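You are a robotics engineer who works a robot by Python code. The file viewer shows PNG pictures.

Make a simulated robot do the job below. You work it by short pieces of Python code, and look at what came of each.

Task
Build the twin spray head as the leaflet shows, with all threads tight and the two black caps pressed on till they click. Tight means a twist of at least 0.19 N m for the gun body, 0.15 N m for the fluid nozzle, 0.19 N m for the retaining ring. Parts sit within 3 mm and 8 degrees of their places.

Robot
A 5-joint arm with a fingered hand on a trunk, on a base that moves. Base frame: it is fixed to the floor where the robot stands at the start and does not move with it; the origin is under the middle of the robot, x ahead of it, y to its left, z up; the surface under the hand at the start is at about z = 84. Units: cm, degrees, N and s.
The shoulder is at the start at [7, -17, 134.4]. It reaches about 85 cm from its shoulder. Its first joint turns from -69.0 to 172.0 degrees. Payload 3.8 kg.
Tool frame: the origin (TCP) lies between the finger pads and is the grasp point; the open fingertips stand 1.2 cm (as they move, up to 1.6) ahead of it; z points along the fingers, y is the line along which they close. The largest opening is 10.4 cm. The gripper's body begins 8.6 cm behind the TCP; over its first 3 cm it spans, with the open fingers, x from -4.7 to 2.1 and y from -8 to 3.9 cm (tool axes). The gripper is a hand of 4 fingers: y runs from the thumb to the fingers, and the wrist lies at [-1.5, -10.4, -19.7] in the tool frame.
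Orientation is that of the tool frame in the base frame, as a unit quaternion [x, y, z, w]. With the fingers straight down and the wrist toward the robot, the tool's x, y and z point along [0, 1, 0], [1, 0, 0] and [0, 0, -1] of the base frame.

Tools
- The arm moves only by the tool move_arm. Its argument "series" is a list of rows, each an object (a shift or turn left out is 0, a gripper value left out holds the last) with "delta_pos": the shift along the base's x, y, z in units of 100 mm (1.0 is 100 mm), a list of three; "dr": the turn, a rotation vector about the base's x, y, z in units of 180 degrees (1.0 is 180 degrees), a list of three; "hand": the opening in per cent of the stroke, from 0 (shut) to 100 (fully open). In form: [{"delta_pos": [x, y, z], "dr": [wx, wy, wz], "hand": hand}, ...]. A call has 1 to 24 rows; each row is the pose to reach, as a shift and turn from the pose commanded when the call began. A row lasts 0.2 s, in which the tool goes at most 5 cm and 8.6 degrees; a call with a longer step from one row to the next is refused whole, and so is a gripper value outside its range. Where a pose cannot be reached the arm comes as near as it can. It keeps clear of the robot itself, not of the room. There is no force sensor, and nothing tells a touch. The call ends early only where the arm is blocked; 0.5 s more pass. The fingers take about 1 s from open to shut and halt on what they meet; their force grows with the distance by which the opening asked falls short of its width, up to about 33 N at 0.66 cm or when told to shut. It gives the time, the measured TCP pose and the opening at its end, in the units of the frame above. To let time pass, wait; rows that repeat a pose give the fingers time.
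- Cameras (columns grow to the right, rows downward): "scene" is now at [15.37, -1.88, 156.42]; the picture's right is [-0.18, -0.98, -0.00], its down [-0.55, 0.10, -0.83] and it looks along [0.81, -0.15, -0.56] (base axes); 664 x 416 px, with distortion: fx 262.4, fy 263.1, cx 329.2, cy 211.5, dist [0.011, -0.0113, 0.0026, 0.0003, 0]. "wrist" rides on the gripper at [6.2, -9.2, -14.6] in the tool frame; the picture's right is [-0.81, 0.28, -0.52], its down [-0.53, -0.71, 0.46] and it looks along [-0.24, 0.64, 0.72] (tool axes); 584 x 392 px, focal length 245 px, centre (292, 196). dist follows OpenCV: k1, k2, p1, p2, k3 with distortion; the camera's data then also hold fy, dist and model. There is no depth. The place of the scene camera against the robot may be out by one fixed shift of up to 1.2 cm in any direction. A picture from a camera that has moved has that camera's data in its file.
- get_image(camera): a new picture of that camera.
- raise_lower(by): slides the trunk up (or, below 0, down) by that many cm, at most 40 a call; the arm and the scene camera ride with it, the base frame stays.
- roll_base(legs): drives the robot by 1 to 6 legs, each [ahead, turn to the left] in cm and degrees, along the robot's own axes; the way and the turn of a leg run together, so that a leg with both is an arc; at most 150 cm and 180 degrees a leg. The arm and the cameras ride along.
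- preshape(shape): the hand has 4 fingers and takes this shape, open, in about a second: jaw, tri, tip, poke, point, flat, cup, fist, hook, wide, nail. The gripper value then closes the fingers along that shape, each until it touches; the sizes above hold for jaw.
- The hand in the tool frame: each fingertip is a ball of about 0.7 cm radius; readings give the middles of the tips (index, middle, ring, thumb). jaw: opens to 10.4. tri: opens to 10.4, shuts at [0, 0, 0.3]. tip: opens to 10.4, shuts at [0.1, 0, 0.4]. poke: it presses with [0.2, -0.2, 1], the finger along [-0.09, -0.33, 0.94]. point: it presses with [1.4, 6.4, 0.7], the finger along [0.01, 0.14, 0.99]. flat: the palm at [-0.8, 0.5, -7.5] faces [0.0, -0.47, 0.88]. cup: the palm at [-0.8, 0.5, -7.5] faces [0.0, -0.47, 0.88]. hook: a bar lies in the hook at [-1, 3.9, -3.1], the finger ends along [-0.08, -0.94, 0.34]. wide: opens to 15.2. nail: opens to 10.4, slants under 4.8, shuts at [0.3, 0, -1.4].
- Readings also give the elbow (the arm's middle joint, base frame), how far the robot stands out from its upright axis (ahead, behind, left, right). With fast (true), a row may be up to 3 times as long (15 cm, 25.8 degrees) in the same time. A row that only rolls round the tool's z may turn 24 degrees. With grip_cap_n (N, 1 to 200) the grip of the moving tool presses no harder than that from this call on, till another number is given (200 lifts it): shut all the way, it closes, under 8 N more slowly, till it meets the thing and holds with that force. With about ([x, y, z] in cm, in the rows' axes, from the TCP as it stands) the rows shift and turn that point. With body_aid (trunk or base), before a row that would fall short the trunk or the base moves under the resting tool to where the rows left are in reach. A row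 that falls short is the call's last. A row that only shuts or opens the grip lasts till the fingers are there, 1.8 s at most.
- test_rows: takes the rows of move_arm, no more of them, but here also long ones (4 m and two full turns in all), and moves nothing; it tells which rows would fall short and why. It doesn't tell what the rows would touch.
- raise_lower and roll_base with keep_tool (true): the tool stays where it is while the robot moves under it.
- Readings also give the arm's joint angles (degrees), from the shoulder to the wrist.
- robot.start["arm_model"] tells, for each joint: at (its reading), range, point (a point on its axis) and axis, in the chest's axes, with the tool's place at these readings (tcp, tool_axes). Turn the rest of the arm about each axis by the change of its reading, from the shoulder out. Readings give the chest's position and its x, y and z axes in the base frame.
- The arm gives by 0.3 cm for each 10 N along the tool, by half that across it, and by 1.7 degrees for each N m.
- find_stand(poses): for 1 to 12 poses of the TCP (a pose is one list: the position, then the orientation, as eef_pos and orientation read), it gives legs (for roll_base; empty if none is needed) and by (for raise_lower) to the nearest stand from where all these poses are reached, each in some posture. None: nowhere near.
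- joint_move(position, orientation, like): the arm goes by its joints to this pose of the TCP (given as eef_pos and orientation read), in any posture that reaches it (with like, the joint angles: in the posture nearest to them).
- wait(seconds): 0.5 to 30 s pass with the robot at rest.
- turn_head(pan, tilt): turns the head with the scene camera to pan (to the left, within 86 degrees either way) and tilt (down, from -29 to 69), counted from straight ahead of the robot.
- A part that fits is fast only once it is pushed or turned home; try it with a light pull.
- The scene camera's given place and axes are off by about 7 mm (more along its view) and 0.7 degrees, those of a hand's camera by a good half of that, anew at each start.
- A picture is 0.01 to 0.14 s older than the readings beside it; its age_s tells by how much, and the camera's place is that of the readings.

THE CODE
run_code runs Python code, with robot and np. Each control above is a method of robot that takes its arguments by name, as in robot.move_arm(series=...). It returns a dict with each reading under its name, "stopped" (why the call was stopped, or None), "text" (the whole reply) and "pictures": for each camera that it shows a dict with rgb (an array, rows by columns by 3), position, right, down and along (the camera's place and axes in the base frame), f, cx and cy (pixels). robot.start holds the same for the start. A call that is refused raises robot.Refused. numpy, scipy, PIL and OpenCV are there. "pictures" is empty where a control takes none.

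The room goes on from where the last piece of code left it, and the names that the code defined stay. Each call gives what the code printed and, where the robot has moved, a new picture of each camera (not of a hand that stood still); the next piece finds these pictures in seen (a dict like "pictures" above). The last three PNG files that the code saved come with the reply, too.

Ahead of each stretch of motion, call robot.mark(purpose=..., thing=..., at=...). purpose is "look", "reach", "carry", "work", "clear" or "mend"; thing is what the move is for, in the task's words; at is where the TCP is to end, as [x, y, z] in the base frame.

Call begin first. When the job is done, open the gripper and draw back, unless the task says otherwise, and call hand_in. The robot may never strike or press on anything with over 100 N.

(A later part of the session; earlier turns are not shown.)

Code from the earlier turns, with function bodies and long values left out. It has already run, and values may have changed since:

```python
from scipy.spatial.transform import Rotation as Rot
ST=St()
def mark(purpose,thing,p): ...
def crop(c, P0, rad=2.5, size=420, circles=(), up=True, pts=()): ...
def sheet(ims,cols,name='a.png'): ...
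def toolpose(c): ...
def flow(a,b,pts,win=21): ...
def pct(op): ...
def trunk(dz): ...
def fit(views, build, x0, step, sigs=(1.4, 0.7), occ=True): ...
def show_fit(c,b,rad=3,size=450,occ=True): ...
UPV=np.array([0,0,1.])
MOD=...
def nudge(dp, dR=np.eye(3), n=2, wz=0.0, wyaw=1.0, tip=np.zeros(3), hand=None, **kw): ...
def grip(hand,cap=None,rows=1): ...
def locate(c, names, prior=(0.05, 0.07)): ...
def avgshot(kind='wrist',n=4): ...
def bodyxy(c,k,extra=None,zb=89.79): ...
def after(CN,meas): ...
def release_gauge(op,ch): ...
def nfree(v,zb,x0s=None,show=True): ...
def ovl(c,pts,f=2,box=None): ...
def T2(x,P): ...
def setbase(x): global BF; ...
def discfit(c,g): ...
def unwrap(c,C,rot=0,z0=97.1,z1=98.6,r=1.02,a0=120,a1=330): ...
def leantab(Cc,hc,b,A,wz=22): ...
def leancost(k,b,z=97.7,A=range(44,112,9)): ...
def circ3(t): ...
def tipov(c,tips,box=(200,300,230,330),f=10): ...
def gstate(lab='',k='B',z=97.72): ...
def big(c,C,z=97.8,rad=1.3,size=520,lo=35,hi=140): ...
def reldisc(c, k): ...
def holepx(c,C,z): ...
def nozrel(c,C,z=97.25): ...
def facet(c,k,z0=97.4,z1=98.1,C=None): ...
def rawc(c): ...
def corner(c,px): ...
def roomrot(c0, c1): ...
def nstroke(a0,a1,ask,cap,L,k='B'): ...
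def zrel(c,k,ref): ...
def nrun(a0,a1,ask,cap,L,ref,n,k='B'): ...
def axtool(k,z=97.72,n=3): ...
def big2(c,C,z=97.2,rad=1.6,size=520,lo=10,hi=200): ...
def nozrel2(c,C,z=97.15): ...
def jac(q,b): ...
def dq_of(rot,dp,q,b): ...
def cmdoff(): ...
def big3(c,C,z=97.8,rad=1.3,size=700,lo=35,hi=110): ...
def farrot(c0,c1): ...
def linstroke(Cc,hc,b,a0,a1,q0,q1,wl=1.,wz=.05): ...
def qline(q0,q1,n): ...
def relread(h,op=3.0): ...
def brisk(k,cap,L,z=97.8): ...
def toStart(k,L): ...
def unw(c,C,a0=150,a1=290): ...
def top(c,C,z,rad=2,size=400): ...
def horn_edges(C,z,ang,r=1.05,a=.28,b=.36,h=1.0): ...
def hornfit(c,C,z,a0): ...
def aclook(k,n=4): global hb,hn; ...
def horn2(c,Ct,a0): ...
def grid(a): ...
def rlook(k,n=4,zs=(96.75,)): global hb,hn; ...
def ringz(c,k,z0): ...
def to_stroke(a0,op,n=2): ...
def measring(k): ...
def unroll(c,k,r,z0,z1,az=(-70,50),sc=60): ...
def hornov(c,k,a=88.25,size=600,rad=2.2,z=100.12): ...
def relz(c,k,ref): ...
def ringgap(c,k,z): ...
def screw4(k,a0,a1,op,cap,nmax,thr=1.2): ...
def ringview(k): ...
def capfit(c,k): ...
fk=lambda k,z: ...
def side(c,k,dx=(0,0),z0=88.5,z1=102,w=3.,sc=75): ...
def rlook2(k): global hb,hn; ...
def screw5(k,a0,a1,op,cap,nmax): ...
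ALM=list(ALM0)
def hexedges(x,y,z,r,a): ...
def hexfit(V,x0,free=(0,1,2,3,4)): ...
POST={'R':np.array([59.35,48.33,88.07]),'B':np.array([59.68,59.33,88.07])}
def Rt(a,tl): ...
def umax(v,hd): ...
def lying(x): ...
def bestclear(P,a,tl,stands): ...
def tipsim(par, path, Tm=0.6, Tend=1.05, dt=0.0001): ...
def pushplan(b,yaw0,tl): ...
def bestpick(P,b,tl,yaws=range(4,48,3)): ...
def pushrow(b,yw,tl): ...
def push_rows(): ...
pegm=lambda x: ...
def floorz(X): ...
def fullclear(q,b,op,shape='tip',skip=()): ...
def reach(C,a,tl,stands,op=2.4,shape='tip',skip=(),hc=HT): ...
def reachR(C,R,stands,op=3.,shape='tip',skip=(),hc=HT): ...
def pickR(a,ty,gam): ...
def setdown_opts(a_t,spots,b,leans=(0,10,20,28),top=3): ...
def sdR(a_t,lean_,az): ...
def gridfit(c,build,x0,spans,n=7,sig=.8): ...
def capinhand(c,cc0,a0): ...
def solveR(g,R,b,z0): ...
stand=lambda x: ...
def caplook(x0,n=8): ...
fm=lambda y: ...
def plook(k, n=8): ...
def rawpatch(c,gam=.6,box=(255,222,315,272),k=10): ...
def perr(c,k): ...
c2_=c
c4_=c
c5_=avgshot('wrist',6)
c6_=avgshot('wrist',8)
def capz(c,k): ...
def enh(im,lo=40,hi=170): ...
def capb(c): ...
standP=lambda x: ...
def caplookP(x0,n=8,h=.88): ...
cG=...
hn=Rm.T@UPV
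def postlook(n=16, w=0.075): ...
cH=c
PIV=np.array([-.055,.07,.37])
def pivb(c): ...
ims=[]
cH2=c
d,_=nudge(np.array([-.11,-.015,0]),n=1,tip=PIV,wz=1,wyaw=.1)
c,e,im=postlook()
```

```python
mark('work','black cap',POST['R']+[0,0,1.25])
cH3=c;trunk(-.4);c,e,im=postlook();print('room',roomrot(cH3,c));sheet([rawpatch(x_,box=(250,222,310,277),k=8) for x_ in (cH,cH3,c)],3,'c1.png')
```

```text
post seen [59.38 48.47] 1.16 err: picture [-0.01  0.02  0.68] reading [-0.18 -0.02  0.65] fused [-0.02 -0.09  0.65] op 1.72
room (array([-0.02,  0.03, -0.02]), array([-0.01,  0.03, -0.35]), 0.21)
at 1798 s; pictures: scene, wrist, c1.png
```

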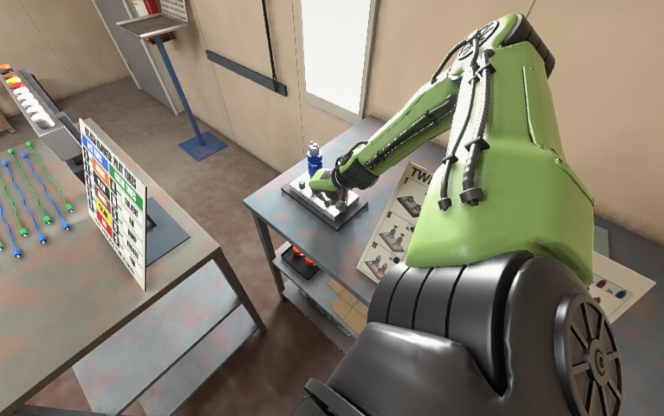

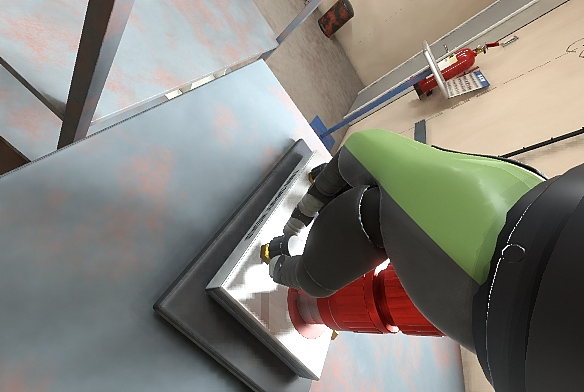

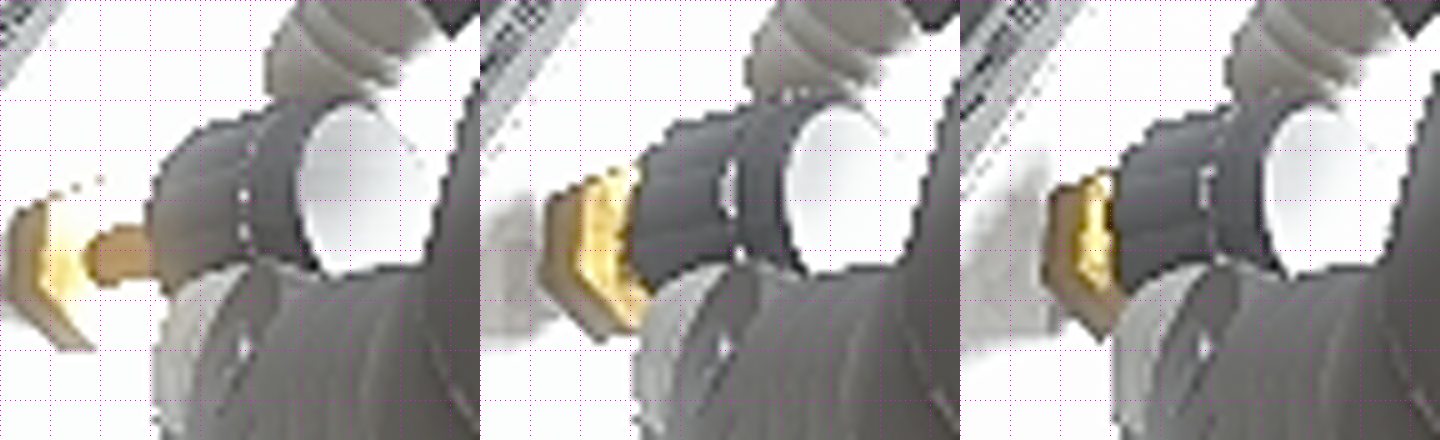

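```python
trunk(-.6);cH4=avgshot('wrist',8)
grip(pct(1.0),16,2);trunk(-.7);c=avgshot('wrist',8);cH5=c;print(ST.op,roomrot(cH4,c),ST.tips[[0,3]].round(2).tolist())
sheet([rawpatch(x_,box=(250,222,310,277),k=8) for x_ in (cH4,c,c4_)],3,'c1.png')
```

```text
1.73 (array([-0.04, -0.08, -0.01]), array([-0.02, -0.01,  0.02]), 0.2) [[0.05, 1.26, 0.23], [0.01, -1.43, 0.19]]
at 1800 s; pictures: scene, wrist, c1.png
```

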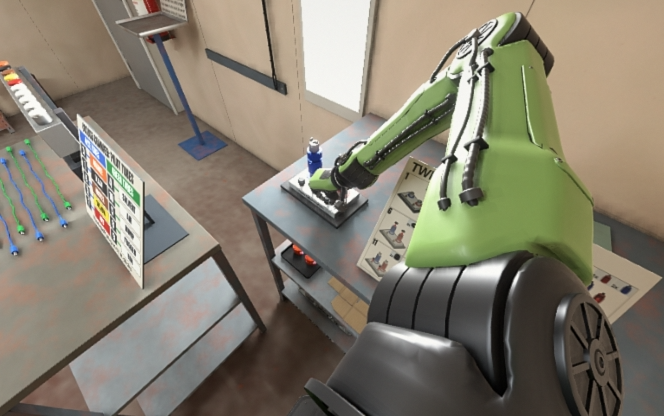

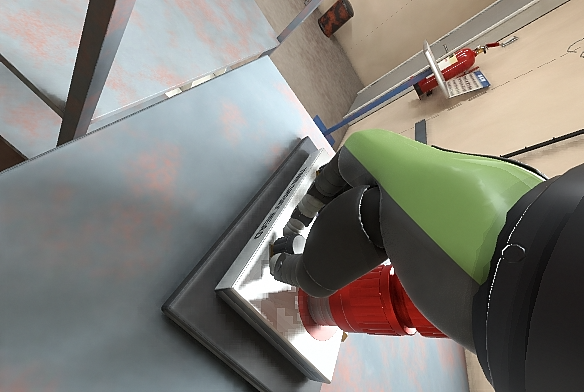

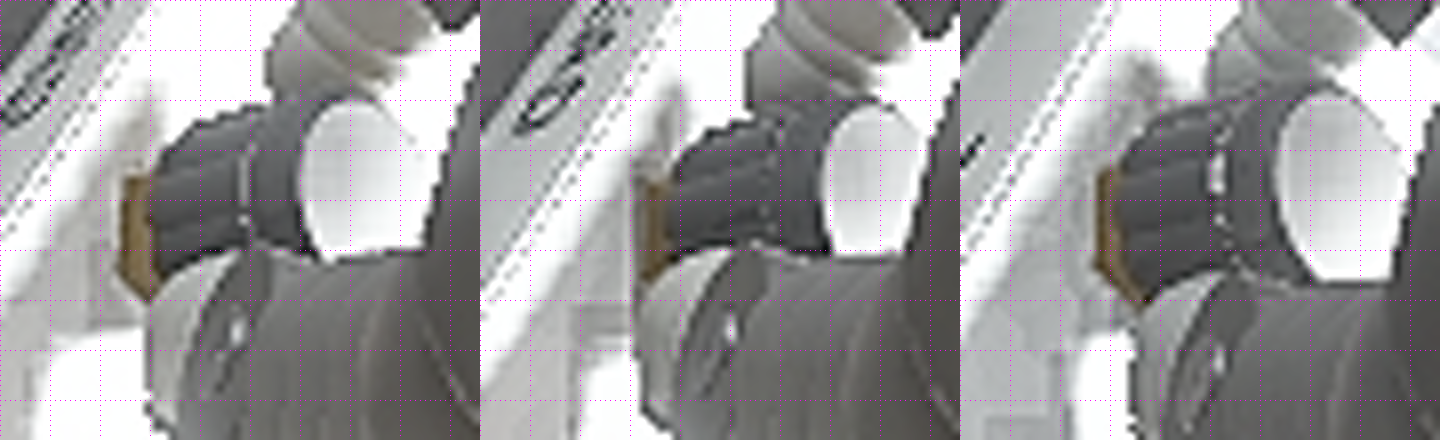

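```python
grip(pct(1.4),5,2);cH6=avgshot('wrist',6)
trunk(.9)
c=avgshot('wrist',8);cH7=c;print(ST.op,perr(c,'R').round(2),ST.tips[[0,3]].round(2).tolist());sheet([rawpatch(x_,box=(250,222,310,277),k=8) for x_ in (cH5,cH6,c)],3,'c1.png')
```

```text
1.57 [-0.28 -0.02  0.17] [[0.05, 1.53, 0.42], [0.21, -1.64, 0.3]]
at 1802 s; pictures: scene, wrist, c1.png
```

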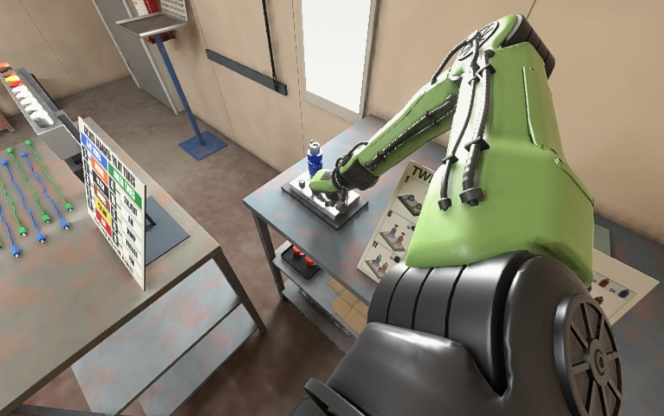

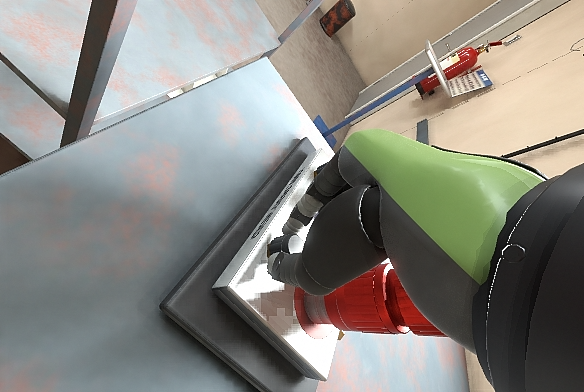

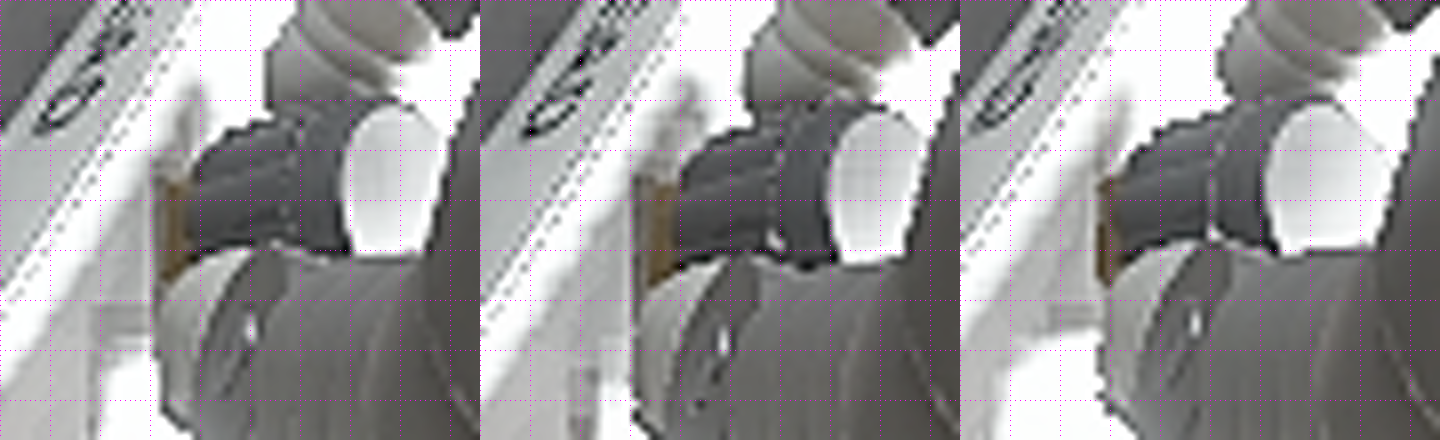

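```python
c=avgshot('wrist',24)
ims=[]
for cc in (cH4,cH5,cH6,c):
    ims.append(enh(crop(cc,POST['R']+[0,0,.7],2.,450,[(POST['R']-[0,0,.55],.9)]),20,230))
for cc in (c2_,c4_,c5_,c6_):
    ims.append(enh(crop(cc,POST['B']+[0,0,.7],2.,450,[(POST['B']-[0,0,.55],.9)]),20,230)) if cc['kind']=='wrist' else None
sheet(ims,4)
u0=np.array([[216,291],[162,305],[303,138],[269,57],[283,205],[262,232]],float)
for a,b in ((cH4,cH5),(cH5,cH6),(cH6,c)): print(flow(a,b,u0,15).round(1).T,(toolpose(b)[0]-toolpose(a)[0]).round(2))
```

```text
[[ 5.4  5.3  3.4  2.4  4.7  6.2]
 [ 1.3  1.5 -0.6 -1.5  0.2 -1.1]] [-0.38 -0.12 -0.59]
[[0.5 0.3 0.6 0.6 1.  0.8]
 [1.1 1.2 0.1 0.1 0.2 0.5]] [-0.01  0.02 -0.06]
[[-2.9 -2.3 -2.1 -1.4 -3.5 -6.5]
 [-2.7 -3.1  0.5  1.6 -0.1  3. ]] [0.17 0.06 0.69]
at 1802 s; pictures: a.png
```

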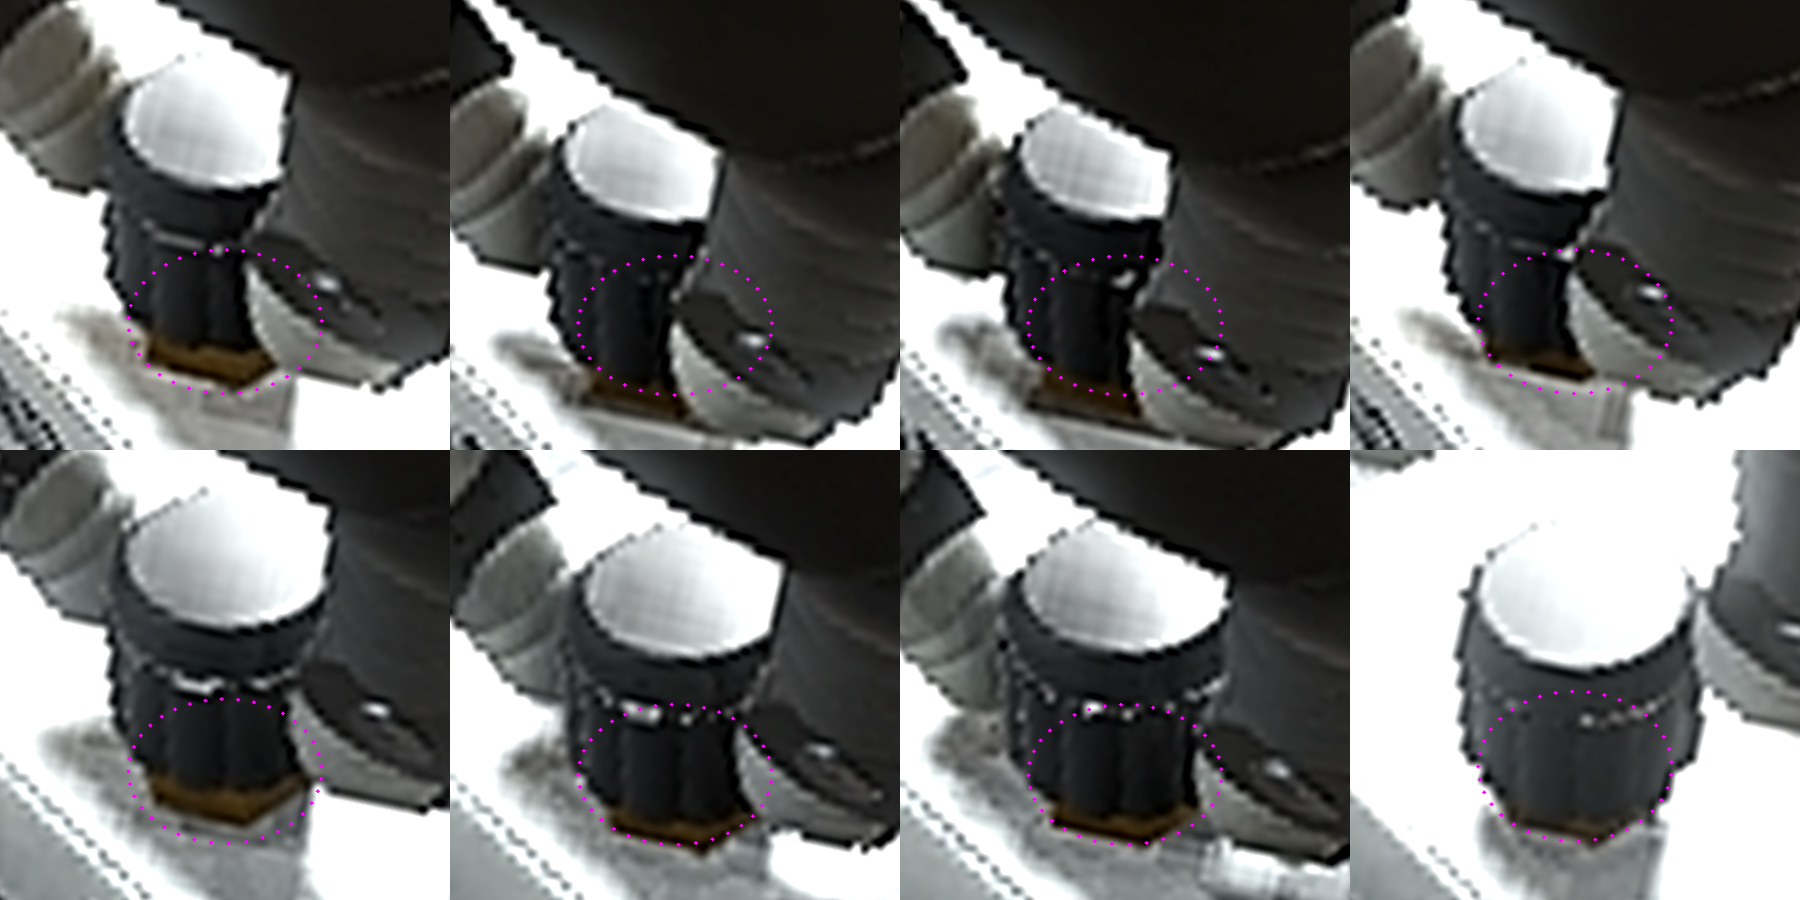

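```python
grip(pct(2.8),None,1);trunk(1.65);c6R=avgshot('wrist',12);locate(c6R,['discR'])
p,R=toolpose(c6R);p=(p+ST.p)/2;t_=p+R@[.08,0,.38]-POST['R']-[0,0,1.85];print('tips over cap top',t_.round(2));assert t_[2]>.62 and np.hypot(*t_[:2])<.35
grip(0,20,2);z0=ST.p[2];b_0=ST.b[3];c7R=avgshot('wrist',8)
trunk(-(t_[2]-.62)-.95);c8R=avgshot('wrist',8);print('tool went',round(ST.p[2]-z0,2),'trunk',round(ST.b[3]-b_0,2),ST.tips[[0,3]].round(2).tolist())
trunk(1.6);c9R=avgshot('wrist',12)
sheet([rawpatch(x_,box=(235,217,305,277),k=6) for x_ in (c6R,c7R,c8R,c9R)],4,'c1.png')
```

```text
tips over cap top [-0.18 -0.12  0.85]
tool went -0.26 trunk -1.0 [[0.34, -0.25, 0.21], [-0.47, -0.66, 0.18]]
at 1808 s; pictures: scene, wrist, c1.png
```

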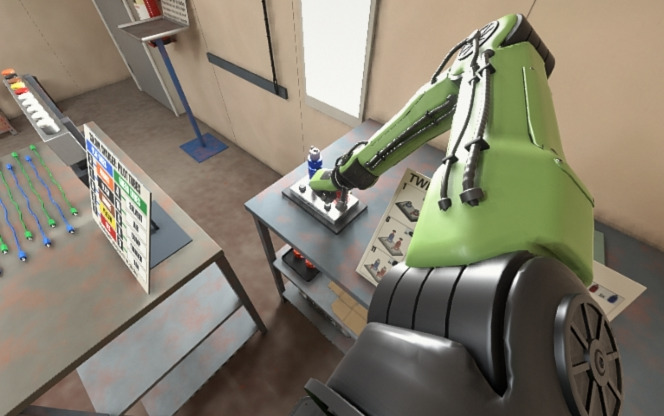

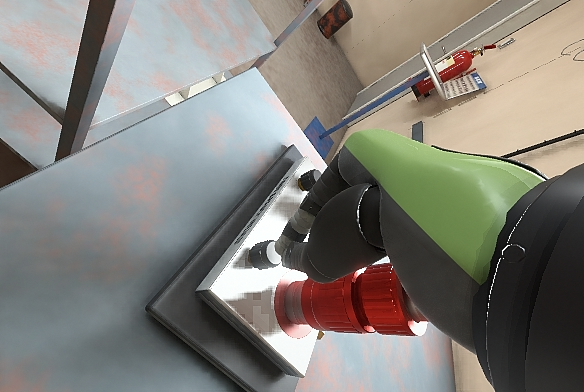

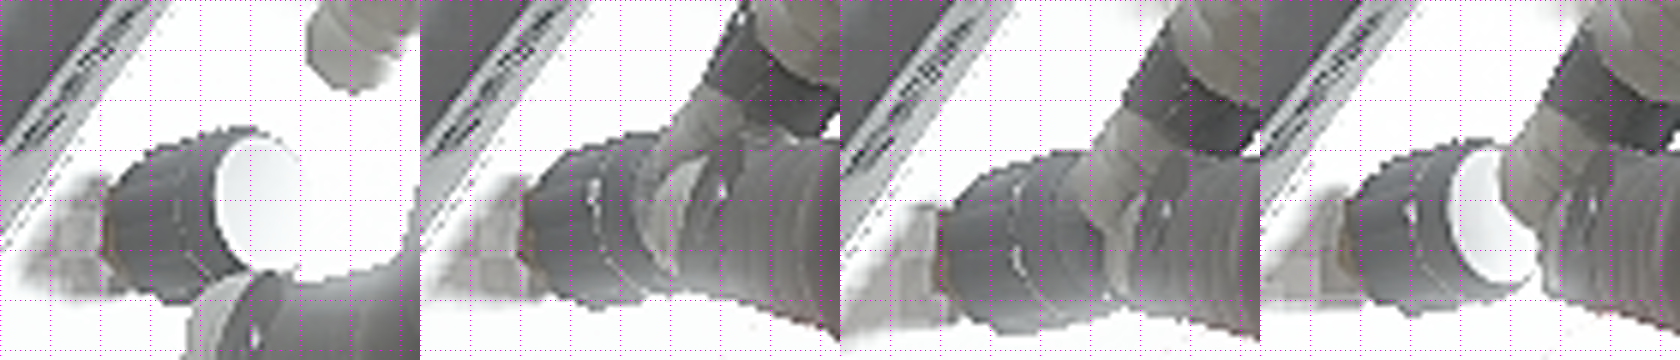

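```python
dz=148.2-ST.b[3]
mark('clear','black cap',ST.p+np.array([0,0,dz]))
trunk(dz)
print(ST.p,ST.b,ST.r['stopped'])
grip(100,None,3)
print(ST.p,ST.r['stopped'])
c=avgshot('wrist')
try:
    print(locate(c,ALM))
except Exception as e: print('locate',e)
for k in 'RB':
    try: print(k,bodyxy(c,k),capz(c,k))
    except Exception as e: print(k,e)
from PIL import Image
Image.fromarray(c['rgb']).resize((584*2,392*2),Image.LANCZOS).save('c1.png')
s=avgshot('scene')
Image.fromarray(s['rgb']).resize((664*2,416*2),Image.LANCZOS).save('c2.png')
```

```text
[ 59.09  48.12 108.7 ] [ 13.23   2.99  92.7  148.14] None
[ 59.07  48.13 108.72] None
(['discR', 'discB'], array([ 0.03,  0.03,  0.01,  0.06, -0.05, -0.02]), array([-0.09, -0.34,  0.4 ,  0.33]))
R (array([ 0.07, -0.01]), np.float64(0.87)) (array([0.05, 0.05]), np.float64(1.52))
B (array([0.08, 0.11]), np.float64(1.01)) (array([0.01, 0.1 ]), np.float64(1.6))
at 1818 s; pictures: scene, wrist, c1.png, c2.png
```

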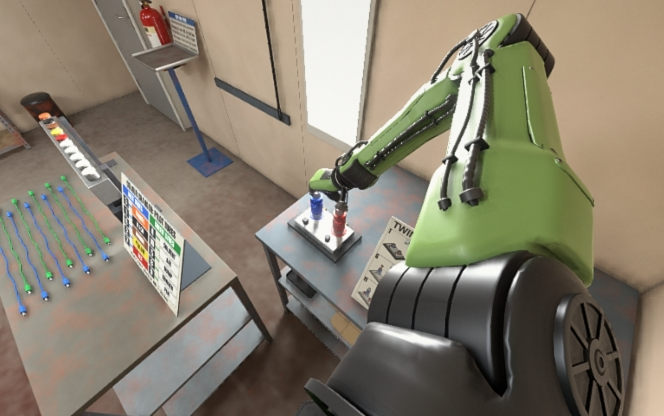

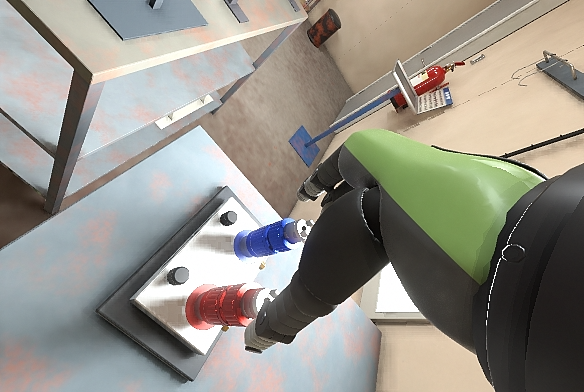

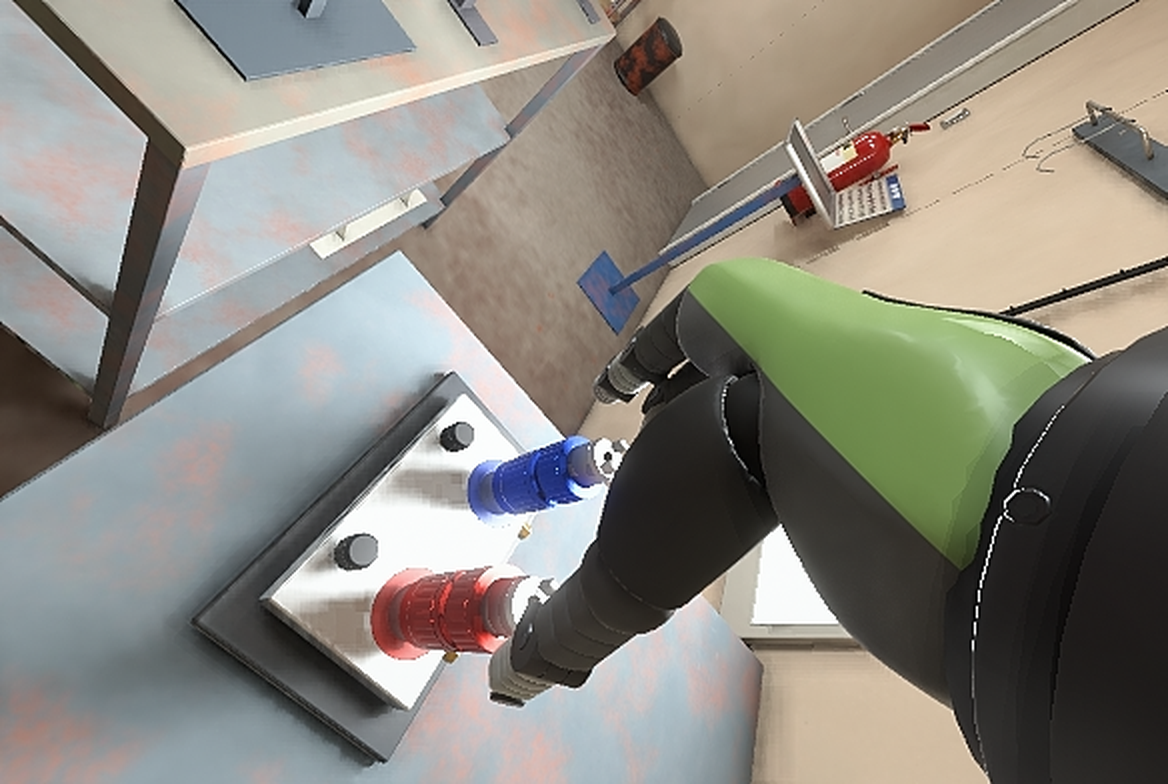

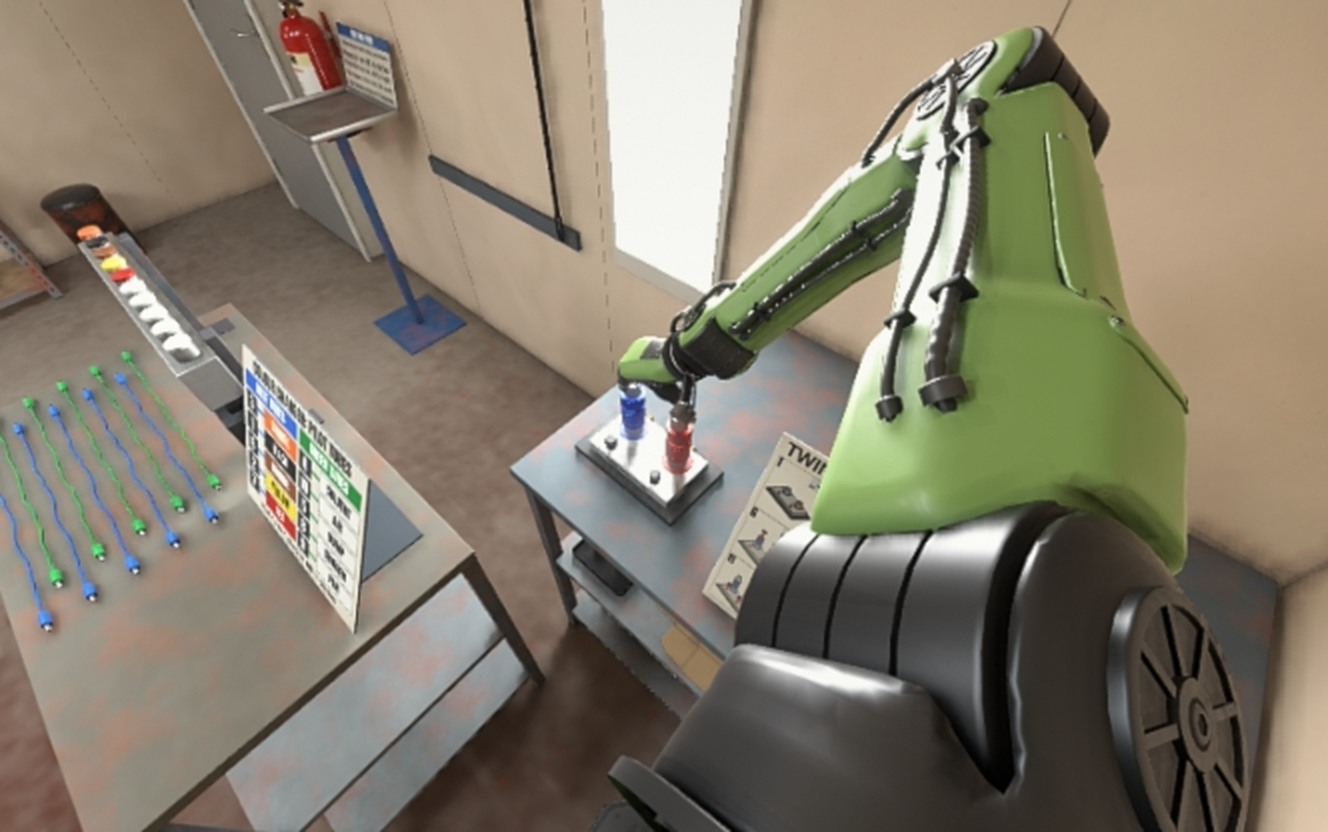

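```python
for k in 'RB':
    x,sc=fit([c],lambda x:(*MOD['cap'],POST[k]+[x[0],x[1],x[2]],UPV),[0,0,0],.04,sigs=(.8,))
    print(k,'cap',x.round(2),round(sc,2))
    try: print(k,'ring',ringz(c,k))
    except Exception as e: print('ringz',e)
Image.fromarray(c['rgb'][170:390,90:340]).resize((1250,1100),Image.LANCZOS).save('c1.png')
Image.fromarray(s['rgb'][170:280,270:380]).resize((990,990),Image.LANCZOS).save('c2.png')
print(ST.r['text'])
```

```text
R cap [-0.06 -0.07  0.41] 1.53
ringz ringz() missing 1 required positional argument: 'z0'
B cap [-0.03 -0.02  0.18] 1.6
ringz ringz() missing 1 required positional argument: 'z0'
time_s: 1815.8
eef_pos: [72.88, 22.22, 108.72]
orientation: [0.116, 0.985, -0.013, 0.128]
opening: 9.41
shape: tip
fingertips: [[-0.05, 5.42, 0.39], [-0.83, -0.34, -4.7], [-2.49, -0.74, -5.66], [-0.07, -6.06, 0.06]]
joint angles: [-53.4, 106.2, 0.0, 104.3, 0.0, -22.6, 92.5]
elbow: [65.51, -3.19, 151.42]
joints allow a turn about the tool's z of: [0.0, 0.0]
trunk travel left (down, up): [-93.4, 0.6]
robot x, y, heading: [13.11, -2.1, 70.6]
stands out: [49.4, 27.2, 30.9, 56.4]
chest position: [13.35, -2.23, 148.14]
chest axes: [[0.3341, 0.9425, 0.0], [-0.9425, 0.3341, 0.0003], [0.0003, -0.0001, 1.0]]
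head pan, tilt: [-52.1, 50.0]
at 1818 s; pictures: c1.png, c2.png
```

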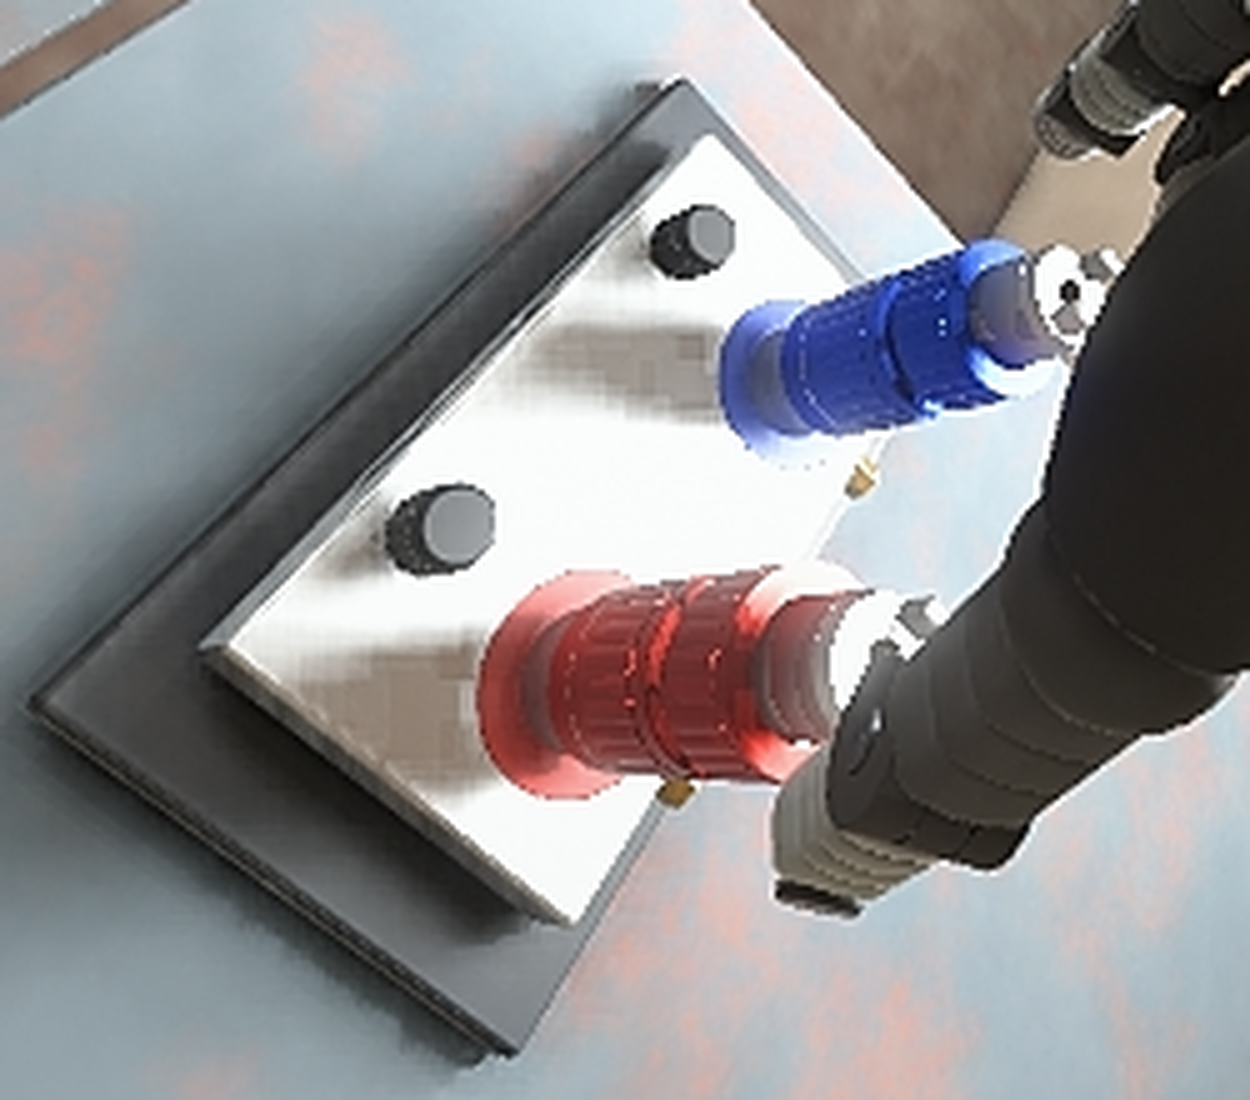

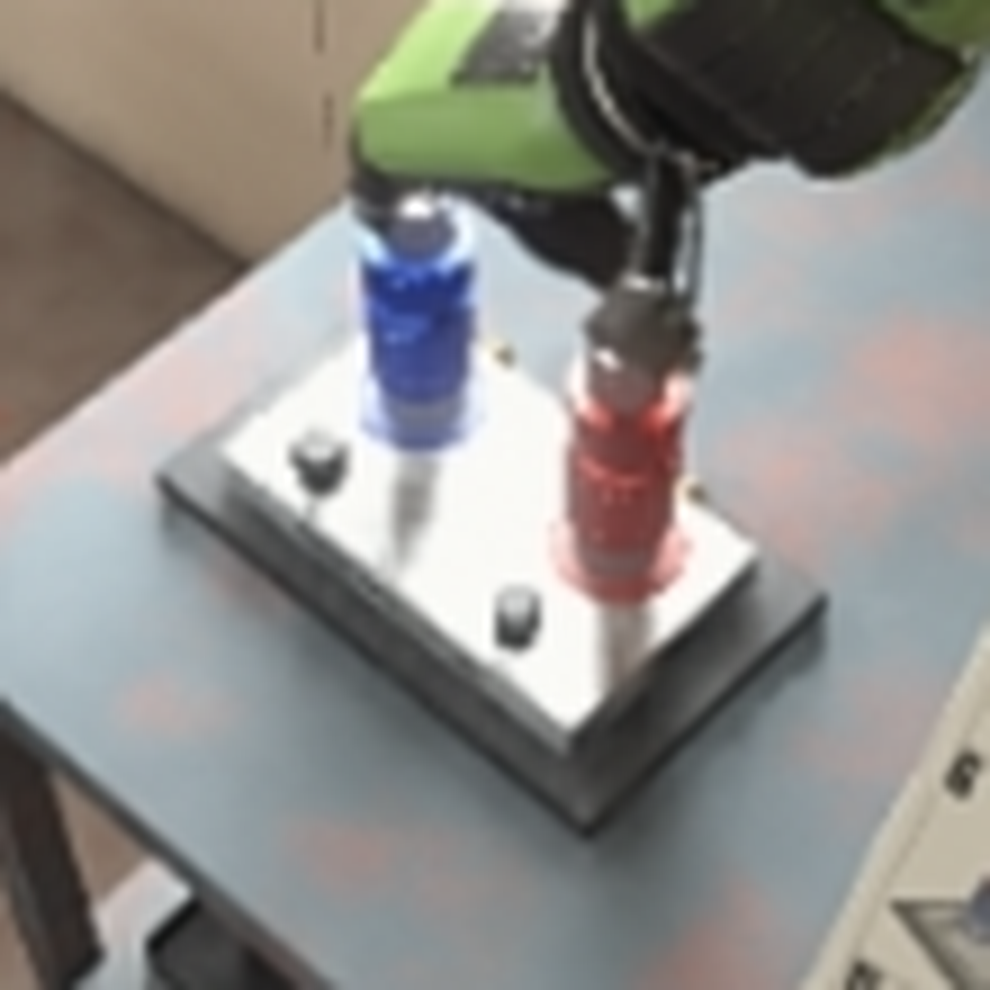

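```python
s=avgshot('scene',12)
print(locate(s,ALM,prior=(.3,.3)))
for k in 'RB':
    x,sc=fit([s],lambda x:(*MOD['cap'],POST[k]+[x[0],x[1],0],UPV),[0,0],.1,sigs=(1.,.6),occ=False); print(k,'scene xy',x.round(2),round(sc,2))
    x,sc=fit([s],lambda x:(*MOD['cap'],POST[k]+[0,0,x[0]],UPV),[0],.1,sigs=(1.,.6),occ=False); print(k,'scene z',x.round(2),round(sc,2))
    x,sc=fit([c],lambda x:(*MOD['cap'],POST[k]+[0,0,x[0]],UPV),[0],.1,sigs=(1.,.6)); print(k,'wrist z',x.round(2),round(sc,2))
    x,sc=fit([c,s],lambda x:(*MOD['cap'],POST[k]+x,UPV),[0,0,0],.06,sigs=(1.,.6),occ=False); print(k,'both',x.round(2),round(sc,2))
    print(k,'ring',ringz(c,k,95.33))
ims=[show_fit(v,(*MOD['cap'],POST[k],UPV),rad=2.5,size=400,occ=False) for v in (c,s) for k in 'RB']
sheet(ims,2,'a.png')
```

```text
(['discR'], array([-0.03, -0.02, -0.03, -0.04,  0.07, -0.01]), array([0.  , 0.01]))
R scene xy [-0.81 -0.59] 0.96
R scene z [-1.53] 0.96
R wrist z [0.19] 1.63
R both [ 0.08  0.1  -0.14] 1.23
R ring (np.float64(95.402), np.float64(1.0), 'tool-z of bottom 14.57')
B scene xy [-0.82 -0.83] 0.96
B scene z [-1.57] 0.97
B wrist z [0.12] 1.72
B both [ 0.07  0.24 -0.22] 1.26
B ring (np.float64(95.423), np.float64(1.33), 'tool-z of bottom 15.08')
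at 1822 s; pictures: a.png
```

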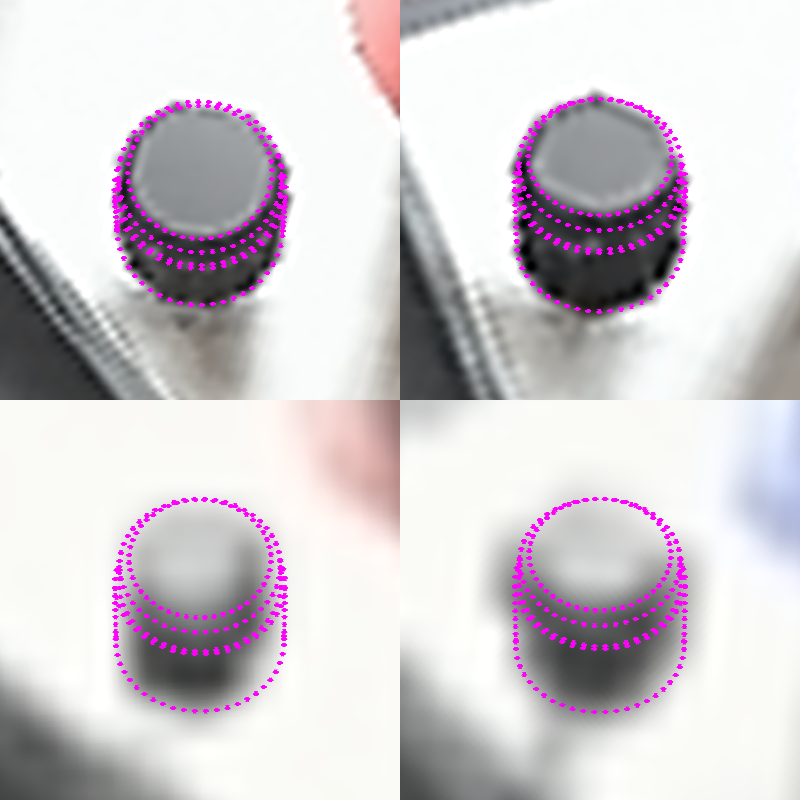

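Request:
hand_in()

```text
Handed in.
```

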